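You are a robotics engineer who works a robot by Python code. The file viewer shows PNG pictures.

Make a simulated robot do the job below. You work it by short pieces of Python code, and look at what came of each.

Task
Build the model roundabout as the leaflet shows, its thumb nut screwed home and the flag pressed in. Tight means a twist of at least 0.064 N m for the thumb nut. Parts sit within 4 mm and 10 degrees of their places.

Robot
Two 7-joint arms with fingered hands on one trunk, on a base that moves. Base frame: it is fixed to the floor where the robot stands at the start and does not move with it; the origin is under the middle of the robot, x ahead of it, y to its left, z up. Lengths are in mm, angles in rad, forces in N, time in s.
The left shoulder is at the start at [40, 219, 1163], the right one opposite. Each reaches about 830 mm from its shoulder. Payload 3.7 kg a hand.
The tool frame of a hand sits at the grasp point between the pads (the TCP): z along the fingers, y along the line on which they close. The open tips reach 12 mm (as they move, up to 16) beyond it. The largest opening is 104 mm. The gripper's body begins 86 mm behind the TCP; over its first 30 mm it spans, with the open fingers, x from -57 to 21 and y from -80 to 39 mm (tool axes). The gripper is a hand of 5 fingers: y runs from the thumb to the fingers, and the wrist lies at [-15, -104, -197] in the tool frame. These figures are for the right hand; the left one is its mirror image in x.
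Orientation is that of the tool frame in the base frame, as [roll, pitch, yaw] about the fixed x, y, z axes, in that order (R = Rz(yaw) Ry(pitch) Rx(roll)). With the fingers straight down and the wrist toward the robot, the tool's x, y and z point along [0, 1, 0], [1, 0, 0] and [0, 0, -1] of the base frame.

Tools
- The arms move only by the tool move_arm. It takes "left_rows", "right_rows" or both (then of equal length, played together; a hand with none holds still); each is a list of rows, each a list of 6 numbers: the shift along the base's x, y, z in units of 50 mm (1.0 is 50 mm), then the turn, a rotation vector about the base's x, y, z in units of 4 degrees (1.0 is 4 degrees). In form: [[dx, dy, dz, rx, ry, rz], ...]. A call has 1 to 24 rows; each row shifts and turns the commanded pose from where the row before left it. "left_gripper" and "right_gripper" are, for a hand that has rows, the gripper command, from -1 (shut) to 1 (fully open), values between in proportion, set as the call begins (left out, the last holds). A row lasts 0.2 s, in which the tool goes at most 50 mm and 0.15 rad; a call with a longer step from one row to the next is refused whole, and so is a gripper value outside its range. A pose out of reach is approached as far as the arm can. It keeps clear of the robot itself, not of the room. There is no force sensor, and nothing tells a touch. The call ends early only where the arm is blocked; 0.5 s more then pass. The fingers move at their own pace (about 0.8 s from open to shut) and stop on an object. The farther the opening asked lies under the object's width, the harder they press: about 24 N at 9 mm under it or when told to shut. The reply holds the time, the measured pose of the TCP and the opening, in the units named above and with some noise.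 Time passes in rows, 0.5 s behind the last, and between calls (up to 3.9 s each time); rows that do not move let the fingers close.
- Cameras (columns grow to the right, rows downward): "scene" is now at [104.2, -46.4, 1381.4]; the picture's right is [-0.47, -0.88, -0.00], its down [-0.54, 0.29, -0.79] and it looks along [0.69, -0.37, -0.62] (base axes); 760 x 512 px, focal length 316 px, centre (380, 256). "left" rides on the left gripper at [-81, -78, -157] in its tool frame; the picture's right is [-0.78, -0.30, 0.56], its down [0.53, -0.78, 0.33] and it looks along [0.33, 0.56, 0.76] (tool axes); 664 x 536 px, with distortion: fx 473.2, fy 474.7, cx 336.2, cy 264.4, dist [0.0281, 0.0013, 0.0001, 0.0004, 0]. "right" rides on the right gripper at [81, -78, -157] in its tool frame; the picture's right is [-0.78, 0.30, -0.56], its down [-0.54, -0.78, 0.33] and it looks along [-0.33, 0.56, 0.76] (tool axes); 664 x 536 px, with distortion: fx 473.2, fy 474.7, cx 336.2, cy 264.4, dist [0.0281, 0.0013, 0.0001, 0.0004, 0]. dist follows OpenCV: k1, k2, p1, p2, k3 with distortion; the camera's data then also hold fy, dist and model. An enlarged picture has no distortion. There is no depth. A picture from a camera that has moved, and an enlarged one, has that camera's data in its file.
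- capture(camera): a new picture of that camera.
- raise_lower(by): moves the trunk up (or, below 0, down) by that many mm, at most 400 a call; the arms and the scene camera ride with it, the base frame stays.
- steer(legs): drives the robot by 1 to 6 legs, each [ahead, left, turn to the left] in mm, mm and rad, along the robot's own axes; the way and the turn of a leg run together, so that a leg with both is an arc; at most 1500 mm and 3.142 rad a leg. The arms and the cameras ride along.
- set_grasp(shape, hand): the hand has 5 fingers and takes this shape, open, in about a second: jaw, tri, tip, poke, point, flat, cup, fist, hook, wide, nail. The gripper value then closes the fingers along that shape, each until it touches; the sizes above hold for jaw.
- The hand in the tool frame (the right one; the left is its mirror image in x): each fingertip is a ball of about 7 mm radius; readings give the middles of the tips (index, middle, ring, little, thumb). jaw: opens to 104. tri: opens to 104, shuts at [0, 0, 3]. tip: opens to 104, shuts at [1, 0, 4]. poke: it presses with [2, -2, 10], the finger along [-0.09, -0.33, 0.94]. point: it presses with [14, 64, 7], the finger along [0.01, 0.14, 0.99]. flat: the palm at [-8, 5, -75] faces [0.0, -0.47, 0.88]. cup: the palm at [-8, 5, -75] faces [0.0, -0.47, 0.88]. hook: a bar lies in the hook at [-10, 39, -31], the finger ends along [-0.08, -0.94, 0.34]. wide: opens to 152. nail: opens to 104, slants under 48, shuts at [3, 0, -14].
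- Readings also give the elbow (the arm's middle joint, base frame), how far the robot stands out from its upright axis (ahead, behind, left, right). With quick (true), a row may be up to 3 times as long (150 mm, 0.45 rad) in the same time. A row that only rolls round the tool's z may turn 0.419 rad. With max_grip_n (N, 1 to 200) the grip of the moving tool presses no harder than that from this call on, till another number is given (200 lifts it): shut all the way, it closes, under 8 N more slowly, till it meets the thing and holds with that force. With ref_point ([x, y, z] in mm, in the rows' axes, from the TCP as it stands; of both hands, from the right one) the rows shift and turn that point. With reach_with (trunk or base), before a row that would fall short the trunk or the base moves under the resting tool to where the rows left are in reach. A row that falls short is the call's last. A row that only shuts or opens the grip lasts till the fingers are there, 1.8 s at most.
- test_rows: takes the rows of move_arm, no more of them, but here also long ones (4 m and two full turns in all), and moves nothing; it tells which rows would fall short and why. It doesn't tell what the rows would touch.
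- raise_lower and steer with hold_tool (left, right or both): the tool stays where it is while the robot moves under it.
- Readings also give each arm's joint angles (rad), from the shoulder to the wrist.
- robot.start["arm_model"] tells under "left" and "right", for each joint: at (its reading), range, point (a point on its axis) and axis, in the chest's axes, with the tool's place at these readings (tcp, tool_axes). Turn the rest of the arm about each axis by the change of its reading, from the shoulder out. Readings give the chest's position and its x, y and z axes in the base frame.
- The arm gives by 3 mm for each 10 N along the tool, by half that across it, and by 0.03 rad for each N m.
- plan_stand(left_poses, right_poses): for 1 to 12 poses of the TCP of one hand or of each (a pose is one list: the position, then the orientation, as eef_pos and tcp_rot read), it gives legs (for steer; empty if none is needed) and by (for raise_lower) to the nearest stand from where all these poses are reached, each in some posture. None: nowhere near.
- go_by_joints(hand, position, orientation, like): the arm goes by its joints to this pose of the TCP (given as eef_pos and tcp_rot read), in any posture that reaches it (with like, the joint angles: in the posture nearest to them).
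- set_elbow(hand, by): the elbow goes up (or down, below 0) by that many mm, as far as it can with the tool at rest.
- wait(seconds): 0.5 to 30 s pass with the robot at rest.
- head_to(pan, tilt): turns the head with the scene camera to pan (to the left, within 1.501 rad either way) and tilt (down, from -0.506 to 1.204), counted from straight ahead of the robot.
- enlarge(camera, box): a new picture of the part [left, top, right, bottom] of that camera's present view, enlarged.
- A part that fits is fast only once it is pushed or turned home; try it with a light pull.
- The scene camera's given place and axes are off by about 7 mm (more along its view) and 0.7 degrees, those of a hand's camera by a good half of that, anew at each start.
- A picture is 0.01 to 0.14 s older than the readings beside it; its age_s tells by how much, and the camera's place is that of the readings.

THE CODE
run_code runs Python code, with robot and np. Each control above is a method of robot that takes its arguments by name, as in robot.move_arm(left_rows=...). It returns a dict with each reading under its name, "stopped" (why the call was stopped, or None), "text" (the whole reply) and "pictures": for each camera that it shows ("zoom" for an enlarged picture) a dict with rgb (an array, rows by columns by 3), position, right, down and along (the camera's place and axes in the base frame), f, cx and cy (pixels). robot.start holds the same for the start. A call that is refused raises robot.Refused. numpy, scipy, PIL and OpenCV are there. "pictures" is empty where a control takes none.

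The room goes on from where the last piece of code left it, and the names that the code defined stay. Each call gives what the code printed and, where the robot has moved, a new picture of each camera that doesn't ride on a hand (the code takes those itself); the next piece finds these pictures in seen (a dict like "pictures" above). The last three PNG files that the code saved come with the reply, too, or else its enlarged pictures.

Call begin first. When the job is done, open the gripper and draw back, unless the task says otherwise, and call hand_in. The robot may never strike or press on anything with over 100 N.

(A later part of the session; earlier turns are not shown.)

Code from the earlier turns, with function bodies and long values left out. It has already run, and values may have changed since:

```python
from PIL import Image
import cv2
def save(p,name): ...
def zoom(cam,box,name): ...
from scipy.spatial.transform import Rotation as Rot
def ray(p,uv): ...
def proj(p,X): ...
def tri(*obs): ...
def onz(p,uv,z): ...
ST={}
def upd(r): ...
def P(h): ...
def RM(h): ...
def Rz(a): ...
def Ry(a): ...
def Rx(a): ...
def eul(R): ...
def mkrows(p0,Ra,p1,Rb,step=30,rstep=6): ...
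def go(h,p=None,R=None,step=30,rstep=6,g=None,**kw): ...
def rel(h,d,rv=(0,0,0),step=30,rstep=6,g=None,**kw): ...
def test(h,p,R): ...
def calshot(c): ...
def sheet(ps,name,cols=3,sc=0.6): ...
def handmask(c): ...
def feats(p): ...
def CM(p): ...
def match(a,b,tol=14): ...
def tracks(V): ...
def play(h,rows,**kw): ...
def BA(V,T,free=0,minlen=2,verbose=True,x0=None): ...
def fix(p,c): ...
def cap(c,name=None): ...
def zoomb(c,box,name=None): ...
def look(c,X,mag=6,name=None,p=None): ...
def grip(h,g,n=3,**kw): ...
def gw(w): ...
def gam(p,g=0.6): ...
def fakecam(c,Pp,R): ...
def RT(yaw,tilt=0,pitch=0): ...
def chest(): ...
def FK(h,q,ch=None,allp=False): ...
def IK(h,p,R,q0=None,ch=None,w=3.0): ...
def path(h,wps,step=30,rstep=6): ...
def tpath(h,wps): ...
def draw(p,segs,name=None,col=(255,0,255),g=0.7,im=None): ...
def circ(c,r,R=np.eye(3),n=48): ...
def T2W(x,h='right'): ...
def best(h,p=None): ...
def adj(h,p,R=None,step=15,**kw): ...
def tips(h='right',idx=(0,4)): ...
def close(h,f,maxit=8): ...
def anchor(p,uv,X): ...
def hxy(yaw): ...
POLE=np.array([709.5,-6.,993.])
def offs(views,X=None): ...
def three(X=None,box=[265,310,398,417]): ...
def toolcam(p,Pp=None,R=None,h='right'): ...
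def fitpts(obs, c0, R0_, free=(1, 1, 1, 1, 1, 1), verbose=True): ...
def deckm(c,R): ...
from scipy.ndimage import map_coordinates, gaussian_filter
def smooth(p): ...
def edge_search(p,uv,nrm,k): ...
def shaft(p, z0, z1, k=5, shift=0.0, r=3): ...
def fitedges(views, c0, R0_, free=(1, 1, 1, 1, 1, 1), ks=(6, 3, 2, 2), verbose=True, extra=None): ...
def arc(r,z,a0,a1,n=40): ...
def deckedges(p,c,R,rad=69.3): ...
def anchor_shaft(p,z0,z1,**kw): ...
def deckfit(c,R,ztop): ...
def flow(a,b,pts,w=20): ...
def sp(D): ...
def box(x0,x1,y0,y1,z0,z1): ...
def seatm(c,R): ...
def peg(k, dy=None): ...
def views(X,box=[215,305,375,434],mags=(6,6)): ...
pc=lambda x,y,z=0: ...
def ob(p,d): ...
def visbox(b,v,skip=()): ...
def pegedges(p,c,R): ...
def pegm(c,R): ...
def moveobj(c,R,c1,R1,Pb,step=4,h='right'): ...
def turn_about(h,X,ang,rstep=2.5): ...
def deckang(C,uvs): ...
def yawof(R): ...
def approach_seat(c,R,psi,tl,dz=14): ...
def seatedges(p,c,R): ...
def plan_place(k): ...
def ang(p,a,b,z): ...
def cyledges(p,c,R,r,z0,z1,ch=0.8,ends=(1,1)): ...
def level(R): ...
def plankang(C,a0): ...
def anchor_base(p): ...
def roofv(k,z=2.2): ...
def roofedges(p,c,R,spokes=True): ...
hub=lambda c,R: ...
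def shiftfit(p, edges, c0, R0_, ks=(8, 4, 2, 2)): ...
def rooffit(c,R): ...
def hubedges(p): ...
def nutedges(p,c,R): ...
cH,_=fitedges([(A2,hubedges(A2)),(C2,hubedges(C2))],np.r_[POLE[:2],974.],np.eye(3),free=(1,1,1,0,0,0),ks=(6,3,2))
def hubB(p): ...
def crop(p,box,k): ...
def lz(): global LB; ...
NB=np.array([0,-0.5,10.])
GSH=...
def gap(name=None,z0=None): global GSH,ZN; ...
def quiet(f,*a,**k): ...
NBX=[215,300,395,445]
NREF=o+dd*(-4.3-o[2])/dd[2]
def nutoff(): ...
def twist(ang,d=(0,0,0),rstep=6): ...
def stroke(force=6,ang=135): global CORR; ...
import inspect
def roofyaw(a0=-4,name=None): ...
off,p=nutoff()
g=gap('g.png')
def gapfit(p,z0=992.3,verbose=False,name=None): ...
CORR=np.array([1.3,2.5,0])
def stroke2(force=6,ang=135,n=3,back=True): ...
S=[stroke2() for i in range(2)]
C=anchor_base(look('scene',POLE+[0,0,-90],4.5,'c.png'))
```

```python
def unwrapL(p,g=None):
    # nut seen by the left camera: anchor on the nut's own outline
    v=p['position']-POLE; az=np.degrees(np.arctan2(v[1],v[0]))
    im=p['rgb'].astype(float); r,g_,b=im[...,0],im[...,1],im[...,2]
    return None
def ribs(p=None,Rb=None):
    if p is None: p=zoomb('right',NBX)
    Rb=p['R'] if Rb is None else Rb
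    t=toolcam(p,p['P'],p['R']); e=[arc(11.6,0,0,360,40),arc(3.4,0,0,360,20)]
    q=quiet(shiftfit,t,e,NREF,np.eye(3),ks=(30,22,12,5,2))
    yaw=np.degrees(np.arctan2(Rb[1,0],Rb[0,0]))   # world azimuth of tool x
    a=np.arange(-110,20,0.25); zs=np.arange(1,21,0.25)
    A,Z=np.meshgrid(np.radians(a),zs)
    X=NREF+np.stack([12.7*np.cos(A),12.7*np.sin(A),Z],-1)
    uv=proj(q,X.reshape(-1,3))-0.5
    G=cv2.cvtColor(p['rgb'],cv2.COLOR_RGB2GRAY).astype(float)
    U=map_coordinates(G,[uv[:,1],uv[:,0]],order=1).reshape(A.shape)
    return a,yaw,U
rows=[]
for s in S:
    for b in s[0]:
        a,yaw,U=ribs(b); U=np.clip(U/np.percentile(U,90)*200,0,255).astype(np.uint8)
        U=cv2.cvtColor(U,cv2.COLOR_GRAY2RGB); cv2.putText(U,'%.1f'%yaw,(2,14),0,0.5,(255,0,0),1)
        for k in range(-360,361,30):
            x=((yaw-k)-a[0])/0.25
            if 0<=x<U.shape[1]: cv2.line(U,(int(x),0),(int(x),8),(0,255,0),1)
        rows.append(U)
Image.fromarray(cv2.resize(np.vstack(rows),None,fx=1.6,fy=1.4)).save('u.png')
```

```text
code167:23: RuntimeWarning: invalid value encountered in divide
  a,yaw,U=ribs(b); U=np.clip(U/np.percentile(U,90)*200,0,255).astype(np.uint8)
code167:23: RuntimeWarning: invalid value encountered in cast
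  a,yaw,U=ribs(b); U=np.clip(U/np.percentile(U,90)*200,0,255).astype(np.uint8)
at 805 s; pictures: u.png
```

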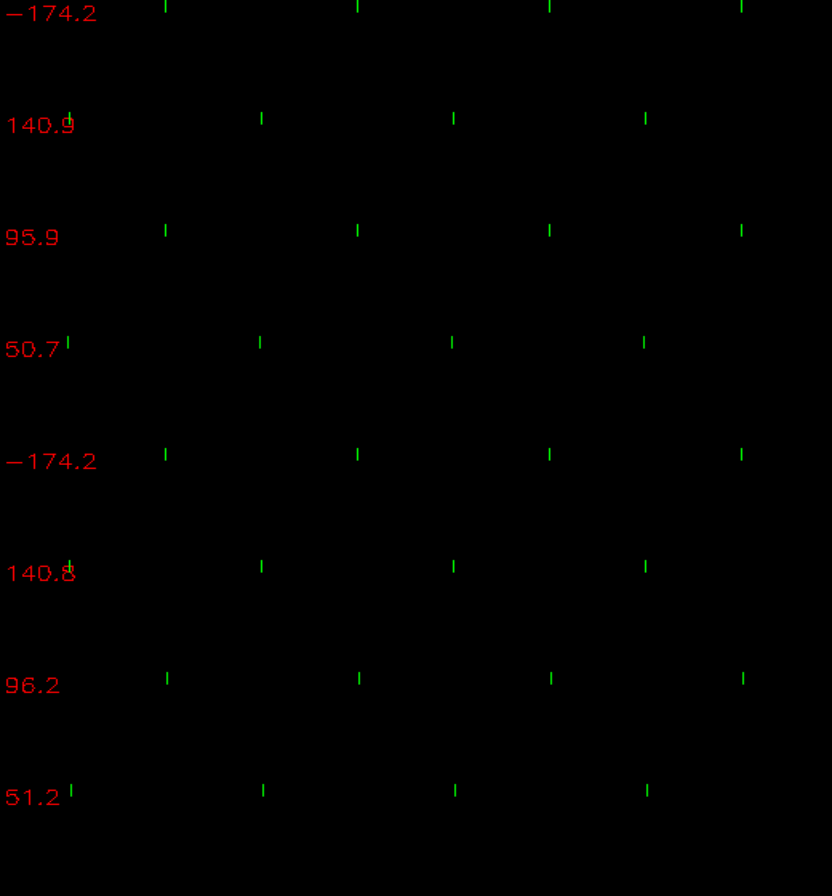

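```python
def ribs(p=None):
    if p is None: p=zoomb('right',NBX)
    Rb=p['R']
    t=toolcam(p); e=[arc(11.6,0,0,360,40),arc(3.4,0,0,360,20)]
    q=quiet(shiftfit,t,e,NREF,np.eye(3),ks=(30,22,12,5,2))
    yaw=np.degrees(np.arctan2(Rb[1,0],Rb[0,0]))   # world azimuth of tool x
    a=np.arange(-90,40,0.25); zs=np.arange(1,21,0.25)
    A,Z=np.meshgrid(np.radians(a),zs)
    X=NREF+np.stack([12.7*np.cos(A),12.7*np.sin(A),Z],-1)
    uv=proj(q,X.reshape(-1,3))-0.5
    G=cv2.cvtColor(p['rgb'],cv2.COLOR_RGB2GRAY).astype(float)
    U=map_coordinates(G,[uv[:,1],uv[:,0]],order=1).reshape(A.shape)
    return a,yaw,U
def ribsheet(bs,name='u.png'):
    rows=[]
    for b in bs:
        a,yaw,U=ribs(b); U=np.clip(U/np.percentile(U,90)*200,0,255).astype(np.uint8)
        U=cv2.cvtColor(U,cv2.COLOR_GRAY2RGB); cv2.putText(U,'%.1f'%yaw,(2,24),0,0.5,(255,0,0),1)
        for k in range(-360,361,30):
            x=((yaw-k)-a[0])/0.25
            if 0<=x<U.shape[1]: cv2.line(U,(int(x),0),(int(x),10),(0,255,0),1)
        rows.append(U)
    Image.fromarray(cv2.resize(np.vstack(rows),None,fx=1.6,fy=1.3)).save(name)
ribsheet(S[0][0]+S[1][0]+[zoomb('right',NBX)])
```

```text
at 805 s; pictures: u.png
```

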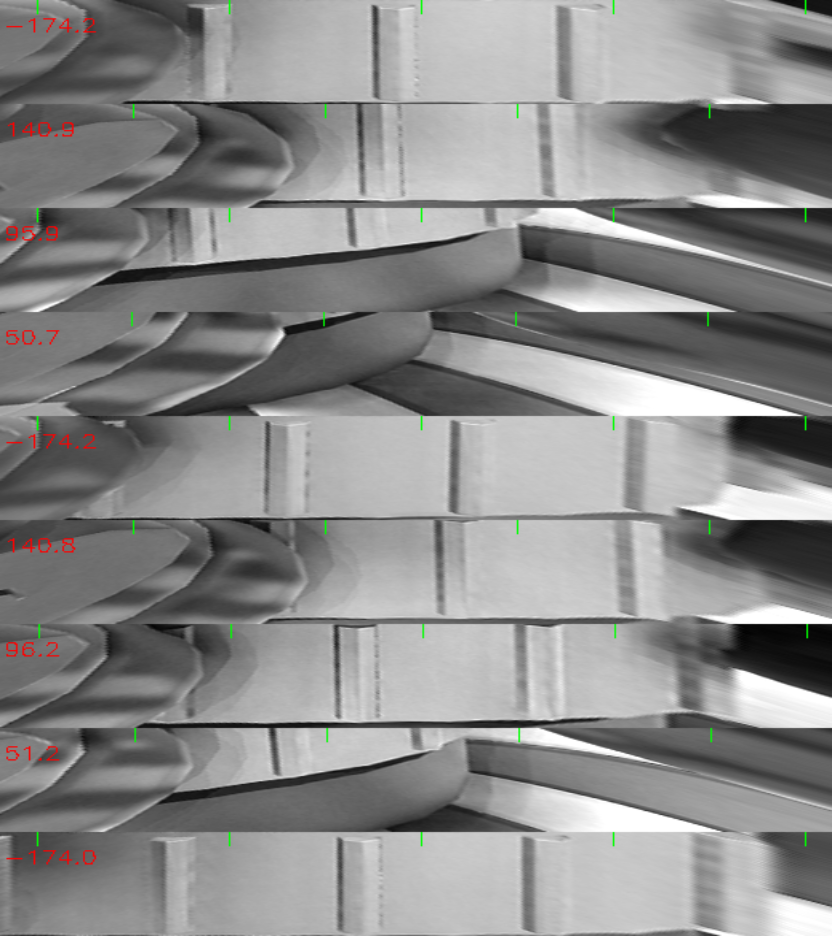

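```python
def ribphase(p=None):
    a,yaw,U=ribs(p); s=np.log(U[12:68].mean(0)+3); hp=gaussian_filter(s,1.2)-gaussian_filter(s,12)
    m=(a>-52)&(a<8)
    ph=np.arange(0,30,0.25); sc=[np.mean([np.interp(x,a,hp) for x in np.arange(-120+f,60,29.3) if -52<x<6]) for f in ph]
    f=ph[int(np.argmin(sc))]; x=[x for x in np.arange(-120+f,60,29.3) if -40<=x<-10.7][0]
    return round(float((x-yaw)%30),1)
def tight(force,ang=20):
    off,p0=nutoff(); w=RM('right')@off; w[2]=0
    if np.linalg.norm(w)>4: print('big offset',w); return None
    rel('right',w*0.8,step=2)
    b0=zoomb('right',NBX); l0=lz()
    quiet(close,'right',force); b1=zoomb('right',NBX); l1=lz(); t1=[ST['right_fingertips'][i] for i in(0,1,4)]
    twist(-ang,[0,0,0],rstep=3); upd(robot.wait(seconds=0.5))
    b2=zoomb('right',NBX); l2=lz(); t2=[ST['right_fingertips'][i] for i in(0,1,4)]
    grip('right',gw(34),max_grip_n=200); upd(robot.wait(seconds=0.5))
    b3=zoomb('right',NBX); l3=lz()
    twist(ang,rstep=6); upd(robot.wait(seconds=0.5)); b4=zoomb('right',NBX)
    print('off',off[:2],'phase',[ribphase(b) for b in(b0,b1,b2,b3,b4)],'tips',t1,t2)
    return [b0,b1,b2,b3,b4],[l0,l1,l2,l3]
T1=tight(10)
sheet(T1[0][:4]+T1[1],'s.png',cols=4,sc=0.55); ribsheet(T1[0])
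```

```text
off [ 1.3 -1.3] phase [17.6, 18.2, 18.8, 18.6, 18.0] tips [[9.0, 15.2, 3.8], [-8.9, 13.5, 3.8], [0.5, -17.5, 2.8]] [[9.1, 13.8, 3.9], [-8.0, 14.9, 4.4], [-1.8, -18.6, 1.6]]
at 814 s; pictures: scene, s.png, u.png
```

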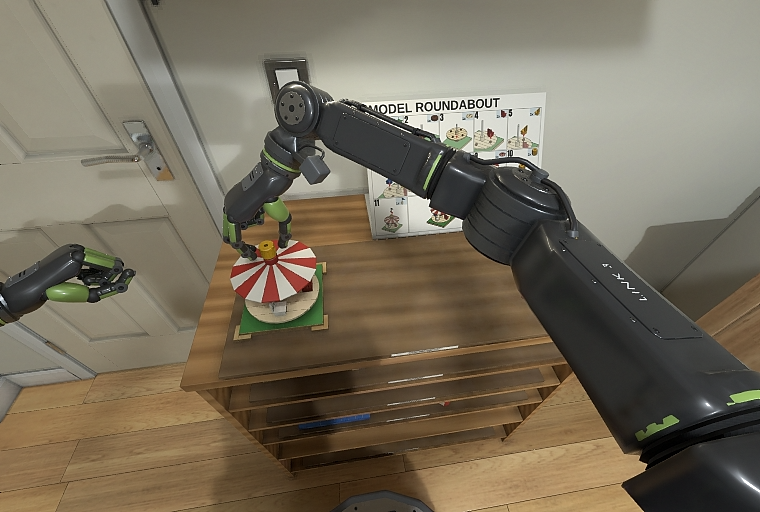

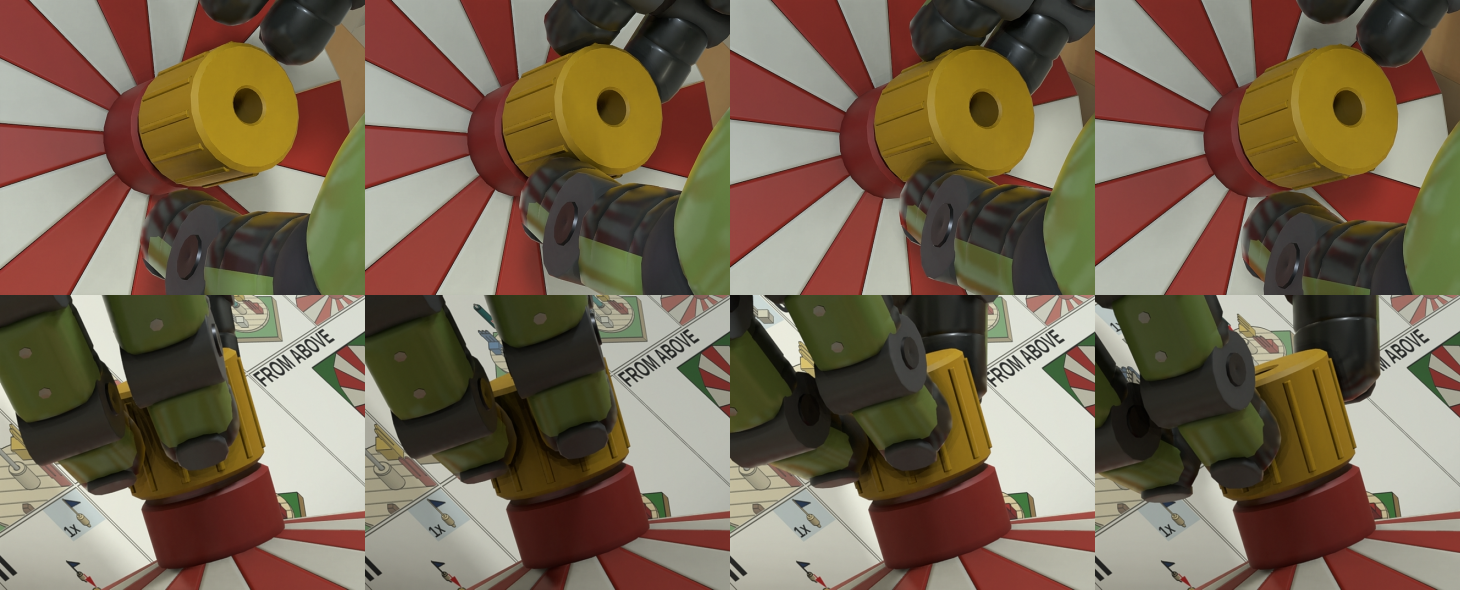

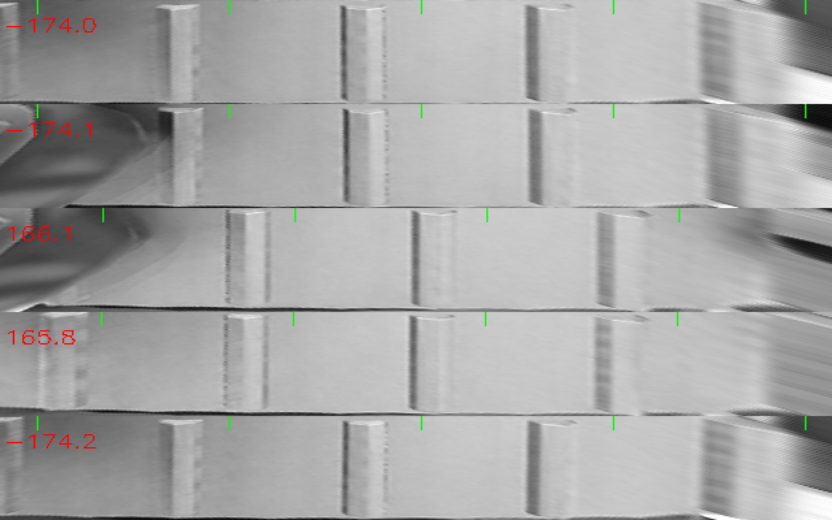

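```python
p=cap('right','b.png'); print(p['position'],p['along'])
```

```text
[ 639.8  -92.7 1157.9] [ 0.3  0.6 -0.8]
at 814 s; pictures: b.png
```

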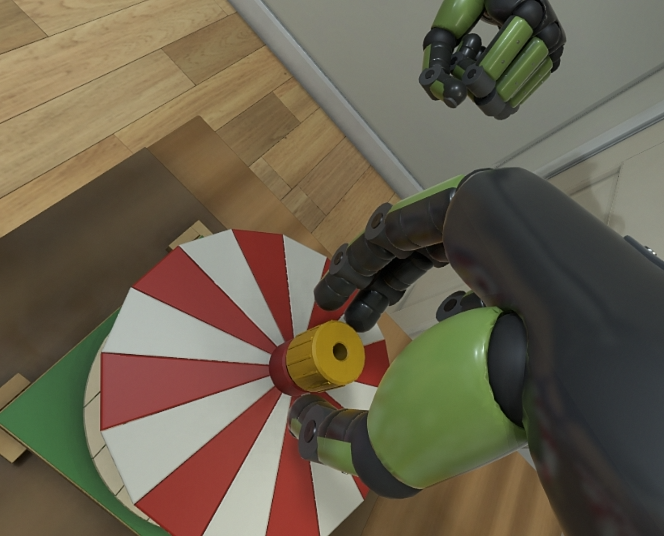

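```python
FB=[40,0,372,268]
def rotdiff(a,b,name=None):
    ga,gb=[cv2.createCLAHE(3,(6,6)).apply(cv2.cvtColor(x['rgb'],cv2.COLOR_RGB2GRAY)) for x in(a,b)]
    pts=cv2.goodFeaturesToTrack(cv2.GaussianBlur(ga,(0,0),1.5),400,0.02,10)
    p1,st,_=cv2.calcOpticalFlowPyrLK(ga,gb,pts,None,winSize=(31,31),maxLevel=2)
    p0=pts[st[:,0]==1,0]; p1=p1[st[:,0]==1,0]
    Rc=np.array([a['right'],a['down'],a['along']]).T
    def dirs(p):
        d=np.c_[(p[:,0]+.5-a['cx'])/a['f'],(p[:,1]+.5-a['cy'])/a['f'],np.ones(len(p))]@Rc.T; return d/np.linalg.norm(d,axis=1)[:,None]
    d0,d1=dirs(p0),dirs(p1)
    X=a['position']+d0*((861-a['position'][2])/d0[:,2])[:,None]
    m=~((X[:,1]<135)&(X[:,0]>560))   # not on the table top or the model
    Xh=a['position']+d0*((960-a['position'][2])/d0[:,2])[:,None]; m&=np.linalg.norm(Xh[:,:2]-POLE[:2],axis=1)>85
    for it in range(5):
        r,_=Rot.align_vectors(d0[m],d1[m]); e=np.linalg.norm(r.apply(d1)-d0,axis=1)*a['f']
        m&=e<max(0.25,2.5*np.median(e[m]))
    if name:
        im=a['rgb'].copy()
        for q in p0[m]: cv2.circle(im,tuple(q.astype(int).tolist()),2,(255,0,255),-1)
        Image.fromarray(im).save(name)
    return np.round(np.degrees(r.as_rotvec()),3).tolist(),int(m.sum()),round(float(np.median(e[m])),2)
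def tight2(force,ang=25):
    off,p0=nutoff(); w=RM('right')@off; w[2]=0
    if np.linalg.norm(w)>4: print('big offset',w); return None
    rel('right',w*0.8,step=2); upd(robot.wait(seconds=1))
    b0=zoomb('right',NBX); f0=zoomb('right',FB)
    quiet(close,'right',force); f1=zoomb('right',FB)
    twist(-ang,[0,0,0],rstep=3); upd(robot.wait(seconds=1.0))
    f2=zoomb('right',FB); upd(robot.wait(seconds=0.5)); f2b=zoomb('right',FB); b2=zoomb('right',NBX); l2=lz(); t2=[ST['right_fingertips'][i] for i in(0,1,4)]
    grip('right',gw(34),max_grip_n=200); upd(robot.wait(seconds=1))
    f3=zoomb('right',FB); upd(robot.wait(seconds=0.5)); f3b=zoomb('right',FB); b3=zoomb('right',NBX); l3=lz()
    twist(ang,rstep=6); upd(robot.wait(seconds=0.5)); b4=zoomb('right',NBX)
    print('off',off[:2],'phase',[ribphase(b) for b in(b0,b2,b3,b4)],'tips',t2)
    print(' close',rotdiff(f0,f1),'\n hold',rotdiff(f2,f2b),'\n release',rotdiff(f2b,f3,'f.png'),'\n after',rotdiff(f3,f3b))
    return [b0,b2,b3,b4],[l2,l3],[f0,f1,f2,f2b,f3,f3b]
T2=tight2(12,25)
sheet(T2[0]+T2[1],'s.png',cols=3,sc=0.55)
```

```text
off [-0.4  0.7] phase [16.8, 18.4, 18.2, 16.9] tips [[9.8, 12.9, 2.9], [-9.2, 14.8, 4.0], [5.6, -16.3, 2.8]]
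 close ([-0.021, 0.0, -0.063], 283, 0.05) 
 hold ([0.037, -0.009, -0.045], 164, 0.24) 
 release ([-0.005, -0.012, -0.302], 205, 0.21) 
 after ([-0.003, -0.002, 0.0], 177, 0.08)
at 827 s; pictures: scene, f.png, s.png
```

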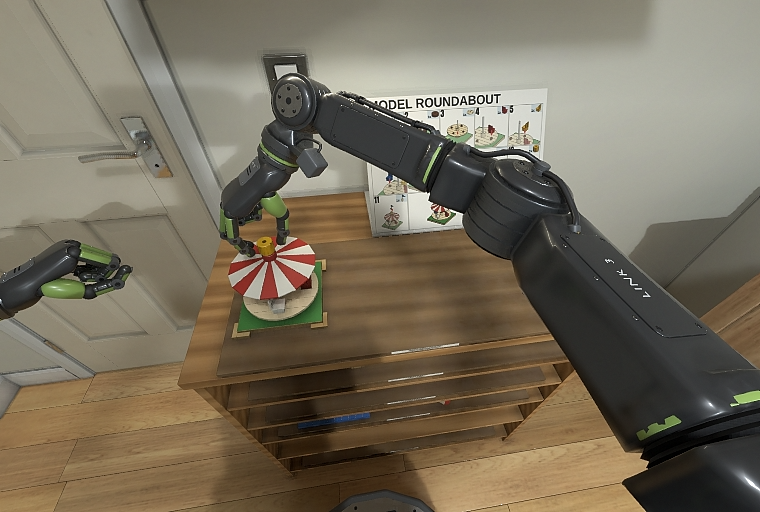

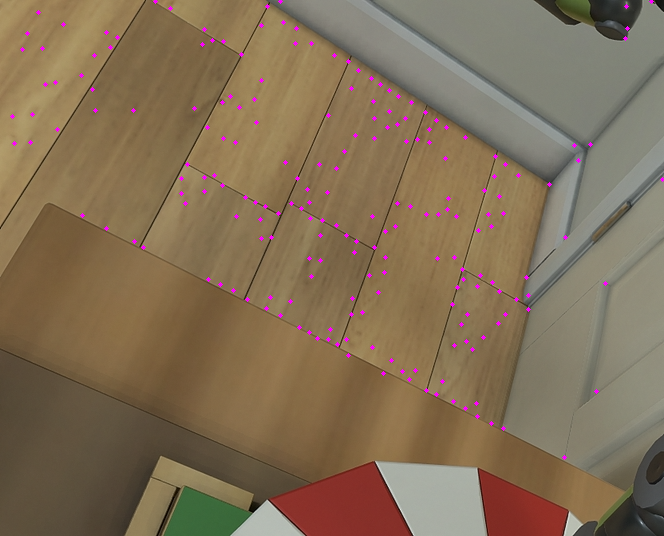

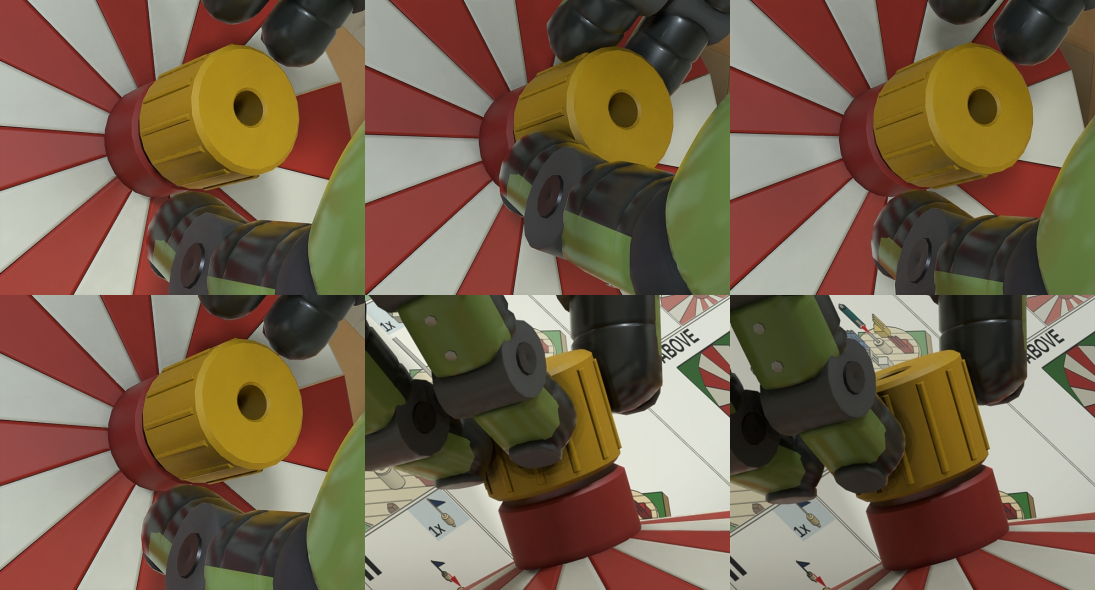

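```python
grip('right',gw(50),max_grip_n=200)
rel('right',[0,0,55],step=12)
go('right',[690,-30,1070],RT(-5,0),rstep=8)
upd(robot.set_grasp(shape='tip',hand='right'))
print(ST['right_fingertips'],ST['right_grip_width'])
print(roofyaw(-8,'r.png'))
FL=np.array([696.3,-565.2,885.3])
for psi in(-8,5,20):
    rows=mkrows(P('right'),RM('right'),[690,-300,1050],RT(psi,20),200,30)+mkrows(np.array([690,-300,1050.]),RT(psi,20),FL+[0,0,60],RT(psi,20),200,30)+mkrows(FL+[0,0,60],RT(psi,20),FL+[0,0,-4],RT(psi,20),200,30)
    r=robot.test_rows(right_rows=rows); print(psi,r['text'][:400])
```

```text
[[0.4, 57.6, 3.6], [-9.5, -4.2, -43.3], [-24.8, -6.7, -54.3], [-35.6, -7.8, -63.0], [-0.1, -58.7, 2.3]] 98.2
(array([709.3,  -6.3, 953. ]), array([-0.,  0., -8.]))
-8 every row is in reach
right fingertips at the last pose, as now bent (base frame): [[753.0, -572.0, 878.0], [688.0, -587.0, 918.0], [682.0, -606.0, 923.0], [679.0, -618.0, 926.0], [637.0, -555.0, 878.0]]
5 every row is in reach
right fingertips at the last pose, as now bent (base frame): [[753.0, -559.0, 878.0], [693.0, -588.0, 918.0], [692.0, -608.0, 923.0], [692.0, -620.0, 926.0], [636.0, -569.0, 878.0]]
20 every row is in reach
right fingertips at the last pose, as now bent (base frame): [[750.0, -544.0, 878.0], [699.0, -588.0, 918.0], [703.0, -607.0, 923.0], [706.0, -619.0, 926.0], [639.0, -584.0, 878.0]]
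at 834 s; pictures: scene, r.png
```

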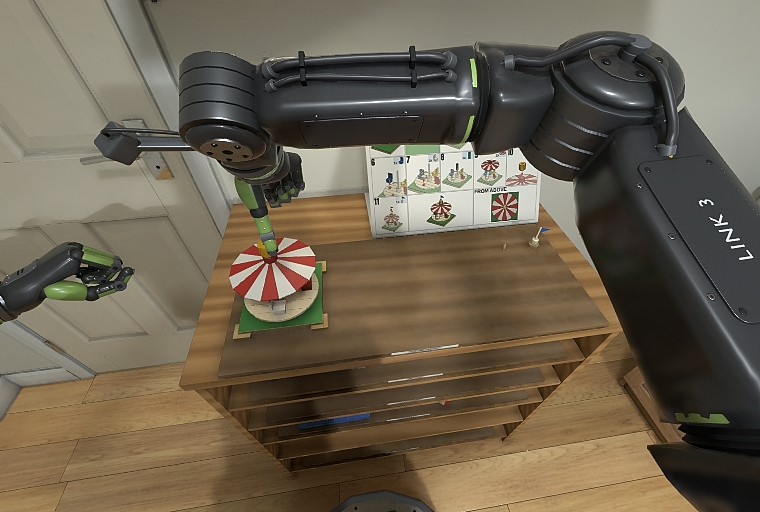

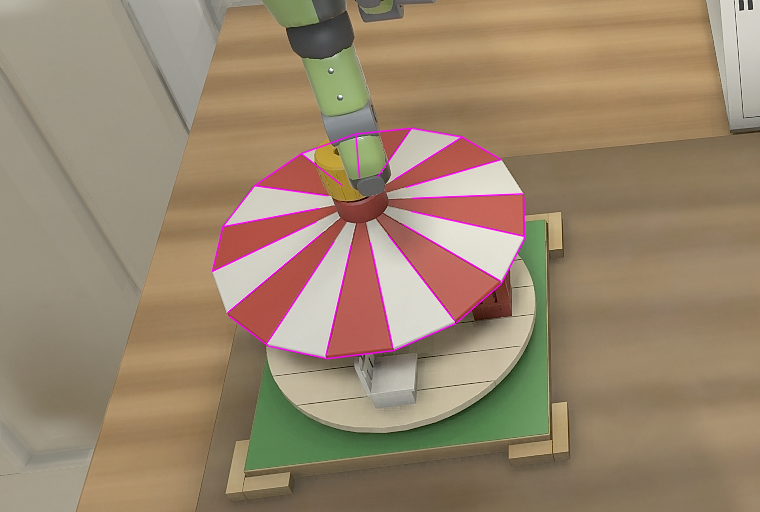

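```python
upd(robot.set_grasp(shape='tri',hand='right'))
grip('right',gw(36),max_grip_n=200)
Rf=RT(15,0)
rows=mkrows(P('right'),RM('right'),[660,-300,1050],Rf,200,30)+mkrows(np.array([660,-300,1050.]),Rf,FL+[0,0,70],Rf,200,30)+mkrows(FL+[0,0,70],Rf,FL+[0,0,0],Rf,200,30)
r=robot.test_rows(right_rows=rows); print(r['text'][:500])
if r['text'].startswith('every'):
    go('right',[660,-300,1050],Rf,step=30)
    go('right',FL+[0,0,75],Rf,step=25); upd(robot.wait(seconds=0.5))
    print(best('right')[0],ST['right_joints'] if 'right_joints' in ST else '')
    B=look('right',FL+[0,0,5],4,'b.png')
    C=look('scene',FL+[0,0,10],6,'c.png')
```

```text
every row is in reach
right fingertips at the last pose, as now bent (base frame): [[717.0, -550.0, 881.0], [722.0, -567.0, 881.0], [695.0, -591.0, 939.0], [697.0, -602.0, 945.0], [670.0, -571.0, 882.0]]
[ 697.4 -564.1  958.6]
at 843 s; pictures: scene, b.png, c.png
```

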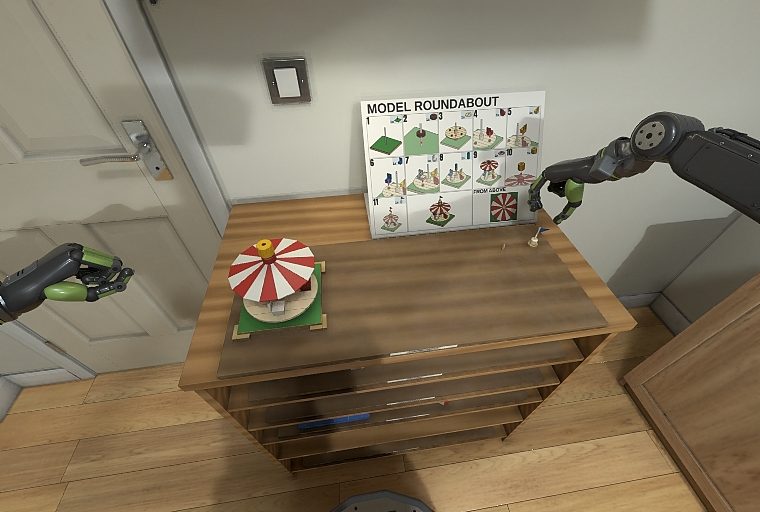

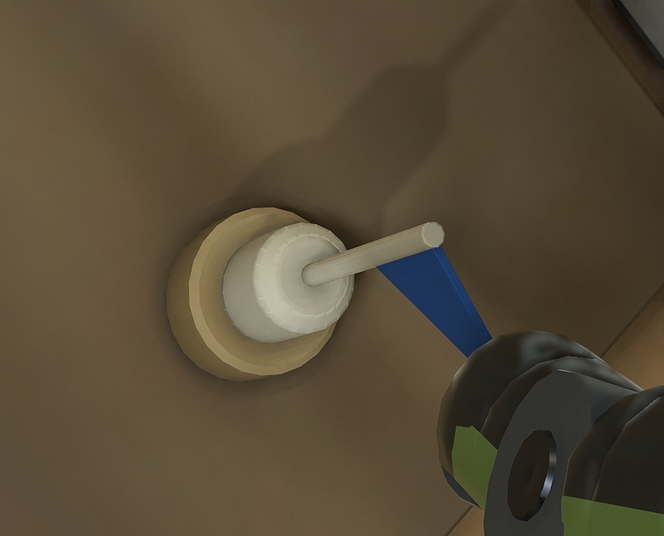

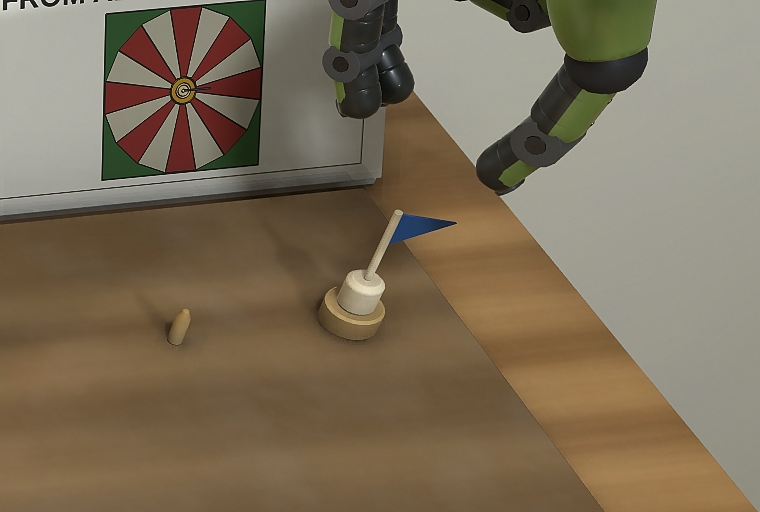

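```python
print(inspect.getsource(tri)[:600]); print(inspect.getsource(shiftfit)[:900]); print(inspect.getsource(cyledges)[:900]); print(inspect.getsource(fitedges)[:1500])
top=tri([(B,(433,235)),(C,(398.5,212.5))]); bot=tri([(B,(311,276)),(C,(368,277))]); print(top,bot)
```

```text
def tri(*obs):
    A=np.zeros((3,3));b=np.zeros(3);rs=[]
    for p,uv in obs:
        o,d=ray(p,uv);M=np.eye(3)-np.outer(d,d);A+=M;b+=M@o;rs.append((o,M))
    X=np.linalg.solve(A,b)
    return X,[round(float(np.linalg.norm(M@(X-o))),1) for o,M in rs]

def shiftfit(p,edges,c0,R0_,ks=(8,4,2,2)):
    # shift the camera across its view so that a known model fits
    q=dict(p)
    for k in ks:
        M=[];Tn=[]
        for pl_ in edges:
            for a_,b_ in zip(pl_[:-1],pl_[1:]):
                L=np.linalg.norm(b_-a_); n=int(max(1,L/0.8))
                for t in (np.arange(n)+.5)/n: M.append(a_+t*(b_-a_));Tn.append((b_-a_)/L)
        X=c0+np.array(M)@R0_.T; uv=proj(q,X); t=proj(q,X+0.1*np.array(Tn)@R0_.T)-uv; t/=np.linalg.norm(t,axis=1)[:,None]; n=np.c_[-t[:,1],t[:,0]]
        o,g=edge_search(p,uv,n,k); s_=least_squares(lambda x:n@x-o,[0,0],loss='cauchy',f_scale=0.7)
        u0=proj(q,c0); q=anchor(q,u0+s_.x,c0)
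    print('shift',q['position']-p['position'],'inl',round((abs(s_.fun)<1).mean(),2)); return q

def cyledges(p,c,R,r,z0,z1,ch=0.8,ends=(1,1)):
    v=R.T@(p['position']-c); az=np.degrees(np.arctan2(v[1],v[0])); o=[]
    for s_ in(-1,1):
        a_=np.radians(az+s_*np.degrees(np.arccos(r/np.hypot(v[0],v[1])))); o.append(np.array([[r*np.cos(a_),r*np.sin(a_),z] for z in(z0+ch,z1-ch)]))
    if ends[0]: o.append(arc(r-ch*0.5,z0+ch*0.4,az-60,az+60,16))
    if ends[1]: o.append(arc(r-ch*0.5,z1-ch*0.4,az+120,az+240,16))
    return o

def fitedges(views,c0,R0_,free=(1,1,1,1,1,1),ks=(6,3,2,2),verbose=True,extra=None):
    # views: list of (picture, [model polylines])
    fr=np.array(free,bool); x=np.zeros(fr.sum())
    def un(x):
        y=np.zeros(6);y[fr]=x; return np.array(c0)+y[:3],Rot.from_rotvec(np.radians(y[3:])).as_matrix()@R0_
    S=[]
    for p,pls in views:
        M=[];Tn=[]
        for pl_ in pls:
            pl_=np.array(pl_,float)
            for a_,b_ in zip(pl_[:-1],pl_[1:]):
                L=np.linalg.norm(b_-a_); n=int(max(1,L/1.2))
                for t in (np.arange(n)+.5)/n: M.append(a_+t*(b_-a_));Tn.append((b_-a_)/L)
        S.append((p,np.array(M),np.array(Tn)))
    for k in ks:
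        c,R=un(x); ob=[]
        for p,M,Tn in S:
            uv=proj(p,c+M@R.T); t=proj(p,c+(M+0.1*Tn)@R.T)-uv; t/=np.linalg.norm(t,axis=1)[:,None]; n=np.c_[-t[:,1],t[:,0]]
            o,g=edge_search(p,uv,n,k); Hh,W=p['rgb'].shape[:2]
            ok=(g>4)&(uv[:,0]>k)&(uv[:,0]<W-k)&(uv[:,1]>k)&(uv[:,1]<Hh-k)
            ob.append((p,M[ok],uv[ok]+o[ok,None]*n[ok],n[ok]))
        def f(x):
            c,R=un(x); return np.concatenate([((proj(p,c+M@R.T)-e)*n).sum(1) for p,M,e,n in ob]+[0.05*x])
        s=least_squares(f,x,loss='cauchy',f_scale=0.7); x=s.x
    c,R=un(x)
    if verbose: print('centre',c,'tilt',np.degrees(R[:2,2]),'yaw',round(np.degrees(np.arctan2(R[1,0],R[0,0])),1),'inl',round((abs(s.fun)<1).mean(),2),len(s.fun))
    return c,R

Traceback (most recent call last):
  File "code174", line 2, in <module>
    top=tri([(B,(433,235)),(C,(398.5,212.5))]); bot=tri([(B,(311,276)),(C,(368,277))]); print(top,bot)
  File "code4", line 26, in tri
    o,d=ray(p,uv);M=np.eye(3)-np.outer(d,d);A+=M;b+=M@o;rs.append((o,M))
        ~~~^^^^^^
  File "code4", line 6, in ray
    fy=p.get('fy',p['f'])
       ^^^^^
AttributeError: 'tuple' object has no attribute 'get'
at 843 s; pictures: none, as the robot has not moved
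```

```python
top=tri((B,(433,235)),(C,(398.5,212.5))); bot=tri((B,(311,276)),(C,(368,277))); print(top,bot)
def flagedges(p,c,R,peg=False):
    # c: centre of the knob's top
    return cyledges(p,c,R,8,-14,0,ch=2,ends=(0,0))+cyledges(p,c,R,1.5,1,32,ch=1,ends=(0,0))
def flagmodel(p,c,R=np.eye(3)):
    o=flagedges(p,c,R)+[arc(8,-14,0,360,30),arc(8,-2,0,360,30),arc(6,0,0,360,30),arc(1.5,32,0,360,12),arc(12,-14.3,0,360,30),arc(12,-24.3,0,360,30)]
    return [c+e@R.T for e in o]
b_=onz(B,(311,276),885.3); print(b_, onz(B,(433,235),917.3))
B2=anchor(B,(311,276),FL); C2=anchor(C,(368,277),FL)
sheet([draw(B2,flagmodel(B2,FL)),draw(C2,flagmodel(C2,FL))],'s.png',cols=2,sc=1)
```

```text
(array([ 697.7, -565.6,  915.3]), [0.2, 0.2]) (array([ 697.2, -565.3,  883.6]), [0.3, 0.3])
[ 696.2 -565.   885.3] [ 696.5 -565.1  917.3]
at 843 s; pictures: s.png
```

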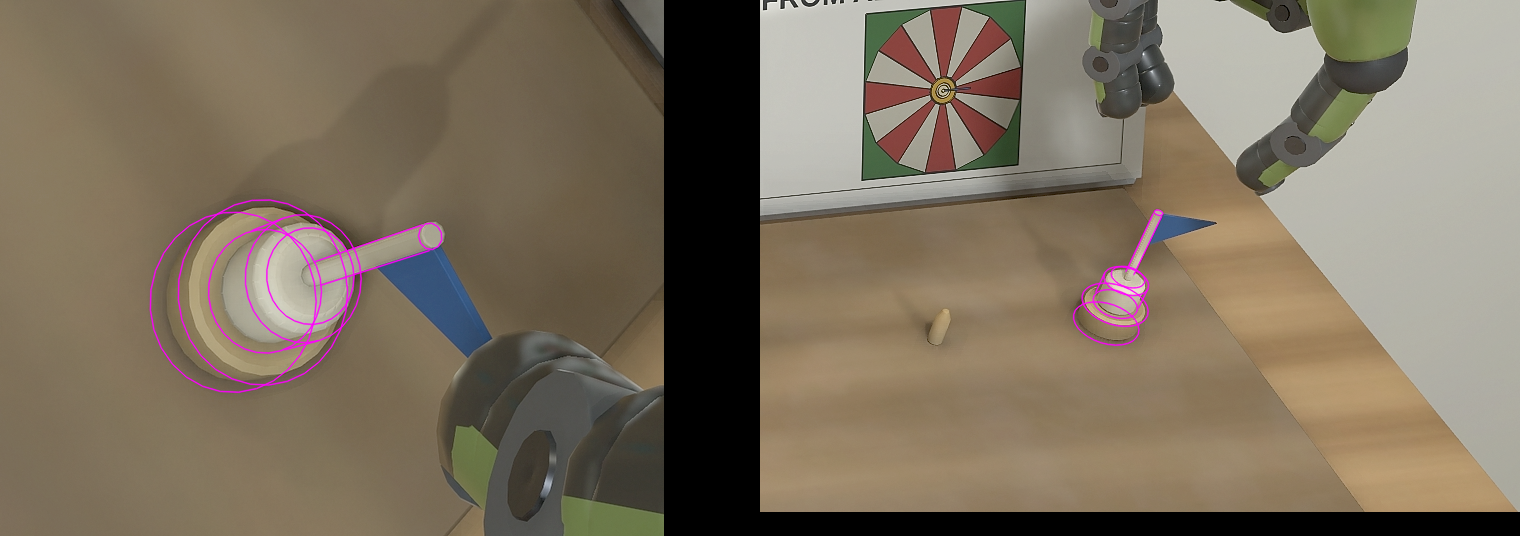

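```python
FL=np.array([697.2,-565.3,883.5])
def flagedges(p,c,R,peg=False):
    return cyledges(p,c,R,7,-12,0,ch=2,ends=(0,0))+cyledges(p,c,R,1.5,1,32,ch=1,ends=(0,0))
def flagmodel(p,c,R=np.eye(3),holder=True):
    o=flagedges(p,c,R)+[arc(7,-12,0,360,30),arc(7,-1.5,0,360,30),arc(1.5,32,0,360,12)]
    if holder: o+=[arc(11,-14,0,360,30),arc(11,-22.5,0,360,30)]
    return [c+e@R.T for e in o]
adj('right',FL+[0,0,45],Rf,step=10); upd(robot.wait(seconds=0.5))
Pb,Rb=best('right'); print(Pb)
B=look('right',FL+[0,0,3],4); C=look('scene',FL+[0,0,10],6)
B2=shiftfit(B,flagedges(B,FL,np.eye(3))+[arc(1.5,32,0,360,12)],FL,np.eye(3),ks=(16,8,3,2)); C2=shiftfit(C,flagedges(C,FL,np.eye(3))+[arc(1.5,32,0,360,12)],FL,np.eye(3),ks=(8,4,2,2))
sheet([draw(B2,flagmodel(B2,FL)),draw(C2,flagmodel(C2,FL))],'s.png',cols=2,sc=1)
```

```text
[ 698.8 -565.9  929.7]
shift [-1.5  0.1 -0.7] inl 0.97
shift [-0.3 -0.1 -0.2] inl 1.0
at 845 s; pictures: scene, s.png
```

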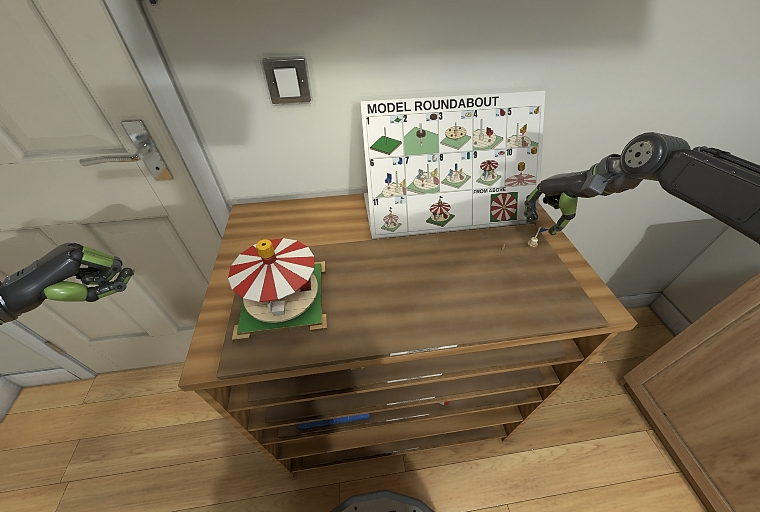

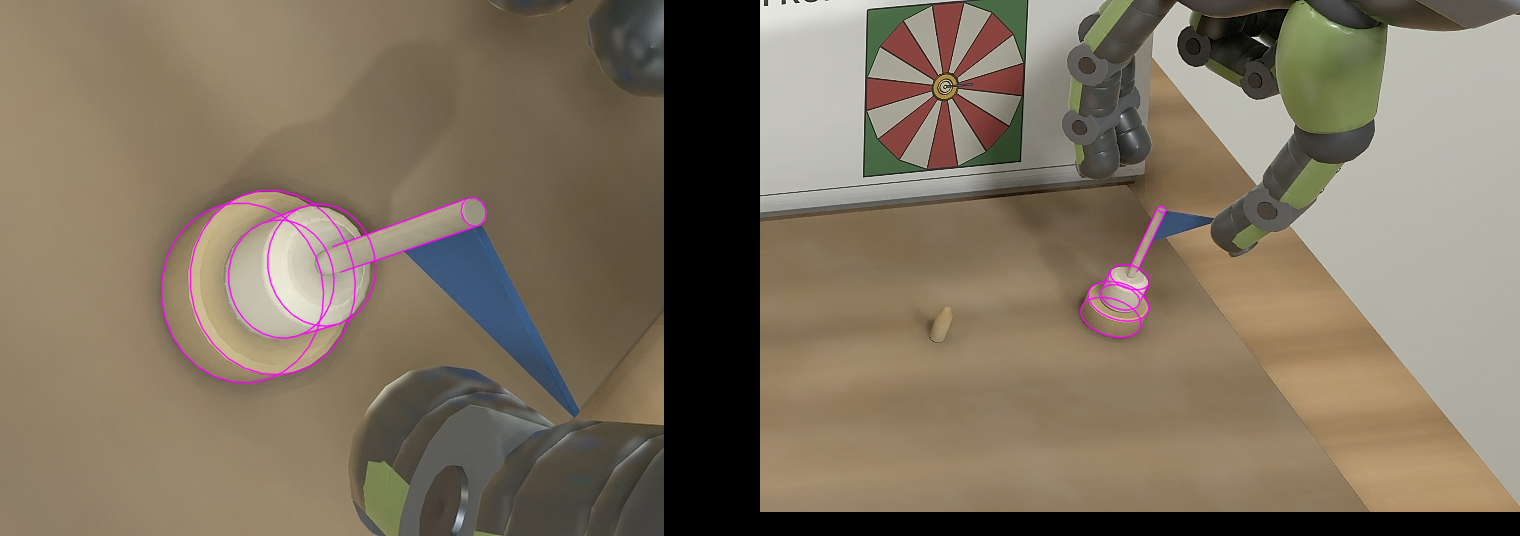

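```python
def flagtool(zt,name=None,mag=4):
    # knob top in the tool frame, for a known depth zt
    p=cap('right'); t=toolcam(p); u,v=proj(t,np.array([0,0,zt-5.])); w,h=664/mag/2,536/mag/2
    b=zoomb('right',[round(u-w),round(v-h),round(u+w),round(v+h)]); t=toolcam(b)
    Rt=np.diag([1.,-1,-1]); Pb,Rb=best('right'); c=Rb.T@(FL-Pb); c[2]=zt
    q=quiet(shiftfit,t,cyledges(t,c,Rt,1.5,1,32,ch=1,ends=(0,0))+[arc(1.5,32,0,360,12)]+cyledges(t,c,Rt,7,-12,0,ch=2,ends=(1,1)),c,Rt,ks=(24,12,5,2,2))
    o,d=ray(t,proj(q,c)); X=o+d*(zt-o[2])/d[2]
    if name: draw(t,flagmodel(t,X,Rt),name)
    return X,b
KT=np.array([-0.5,-0.5,0.])
Pb,Rb=best('right'); X,b=flagtool(Pb[2]-FL[2]); print(Pb,X)
d=Rb@(X-KT); rel('right',[d[0],d[1],d[2]+14],step=8); upd(robot.wait(seconds=0.5))
Pb,Rb=best('right'); X,b=flagtool(Pb[2]-FL[2],'b.png'); print(Pb,X)
C=look('scene',FL+[0,0,15],6); C2=shiftfit(C,flagedges(C,FL,np.eye(3))+[arc(1.5,32,0,360,12)],FL,np.eye(3),ks=(8,4,2,2))
tips=[Pb+Rb@np.array(ST['right_fingertips'][i]) for i in range(5)]
draw(C2,flagmodel(C2,FL)+[t[None] for t in tips],'c.png')
```

```text
[ 698.8 -565.9  929.7] [ 1.  -1.3 46.2]
[ 696.5 -563.7  897.3] [-1.5  0.6 13.8]
shift [-0.3 -0.  -0.2] inl 0.99
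at 847 s; pictures: scene, b.png, c.png
```

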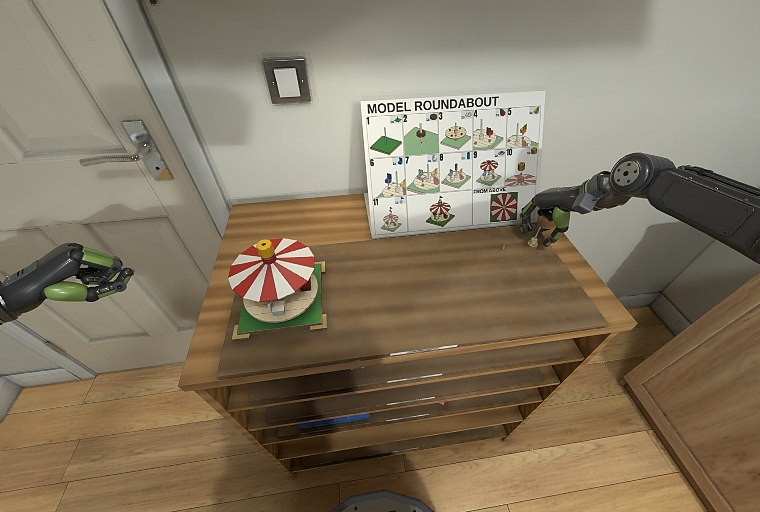

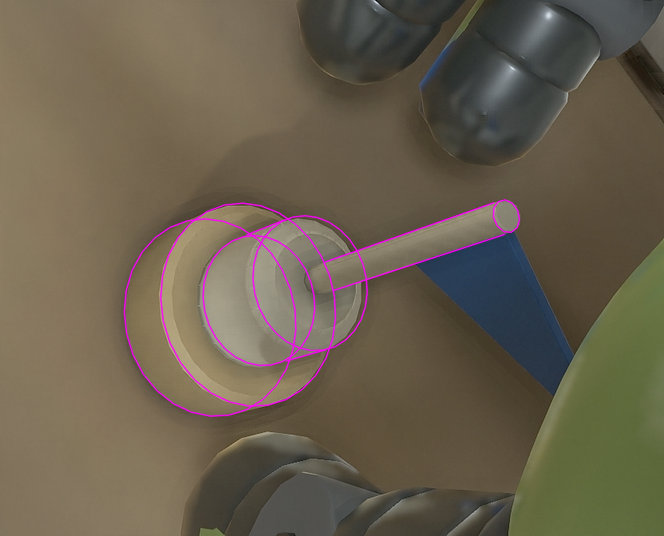

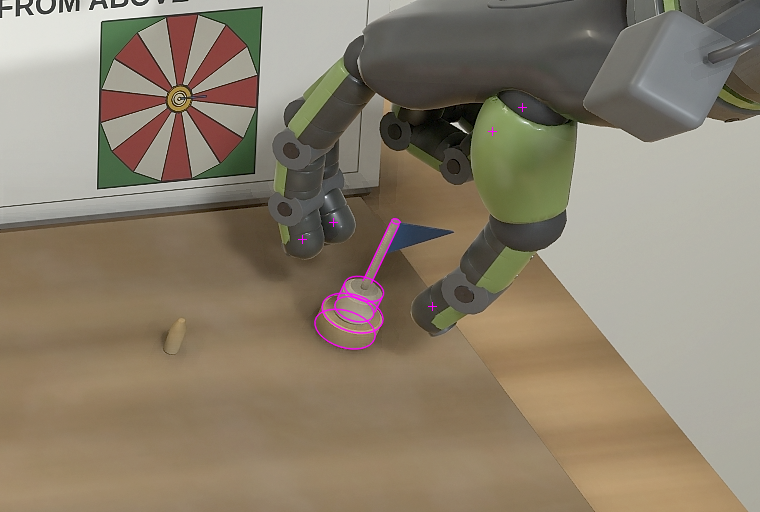

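```python
d=Rb@(X-KT); rel('right',[0.8*d[0],0.8*d[1],d[2]],step=4); upd(robot.wait(seconds=0.5))
grip('right',gw(22),max_grip_n=200); upd(robot.wait(seconds=0.5))
Pb,Rb=best('right'); X,b=flagtool(Pb[2]-FL[2],'b.png'); print(Pb,P('right'),X,ST['right_fingertips'])
C=look('scene',FL+[0,0,15],6); C2=shiftfit(C,flagedges(C,FL,np.eye(3))+[arc(1.5,32,0,360,12)],FL,np.eye(3),ks=(8,4,2,2))
tips=[Pb+Rb@np.array(ST['right_fingertips'][i]) for i in range(5)]
im=draw(C2,[t[None] for t in tips]); Image.fromarray(cv2.resize(im[130:400,200:560],None,fx=2.5,fy=2.5,interpolation=cv2.INTER_CUBIC)).save('c.png')
```

```text
[ 697.6 -564.4  883.7] [ 697.3 -563.7  883.2] [-1.1  0.4  0.2] [[9.0, 18.1, 4.0], [-9.1, 17.4, 4.6], [-24.7, -6.9, -55.6], [-37.6, -7.7, -62.1], [0.6, -18.1, 3.4]]
shift [-0.3 -0.  -0.2] inl 1.0
at 850 s; pictures: scene, b.png, c.png
```

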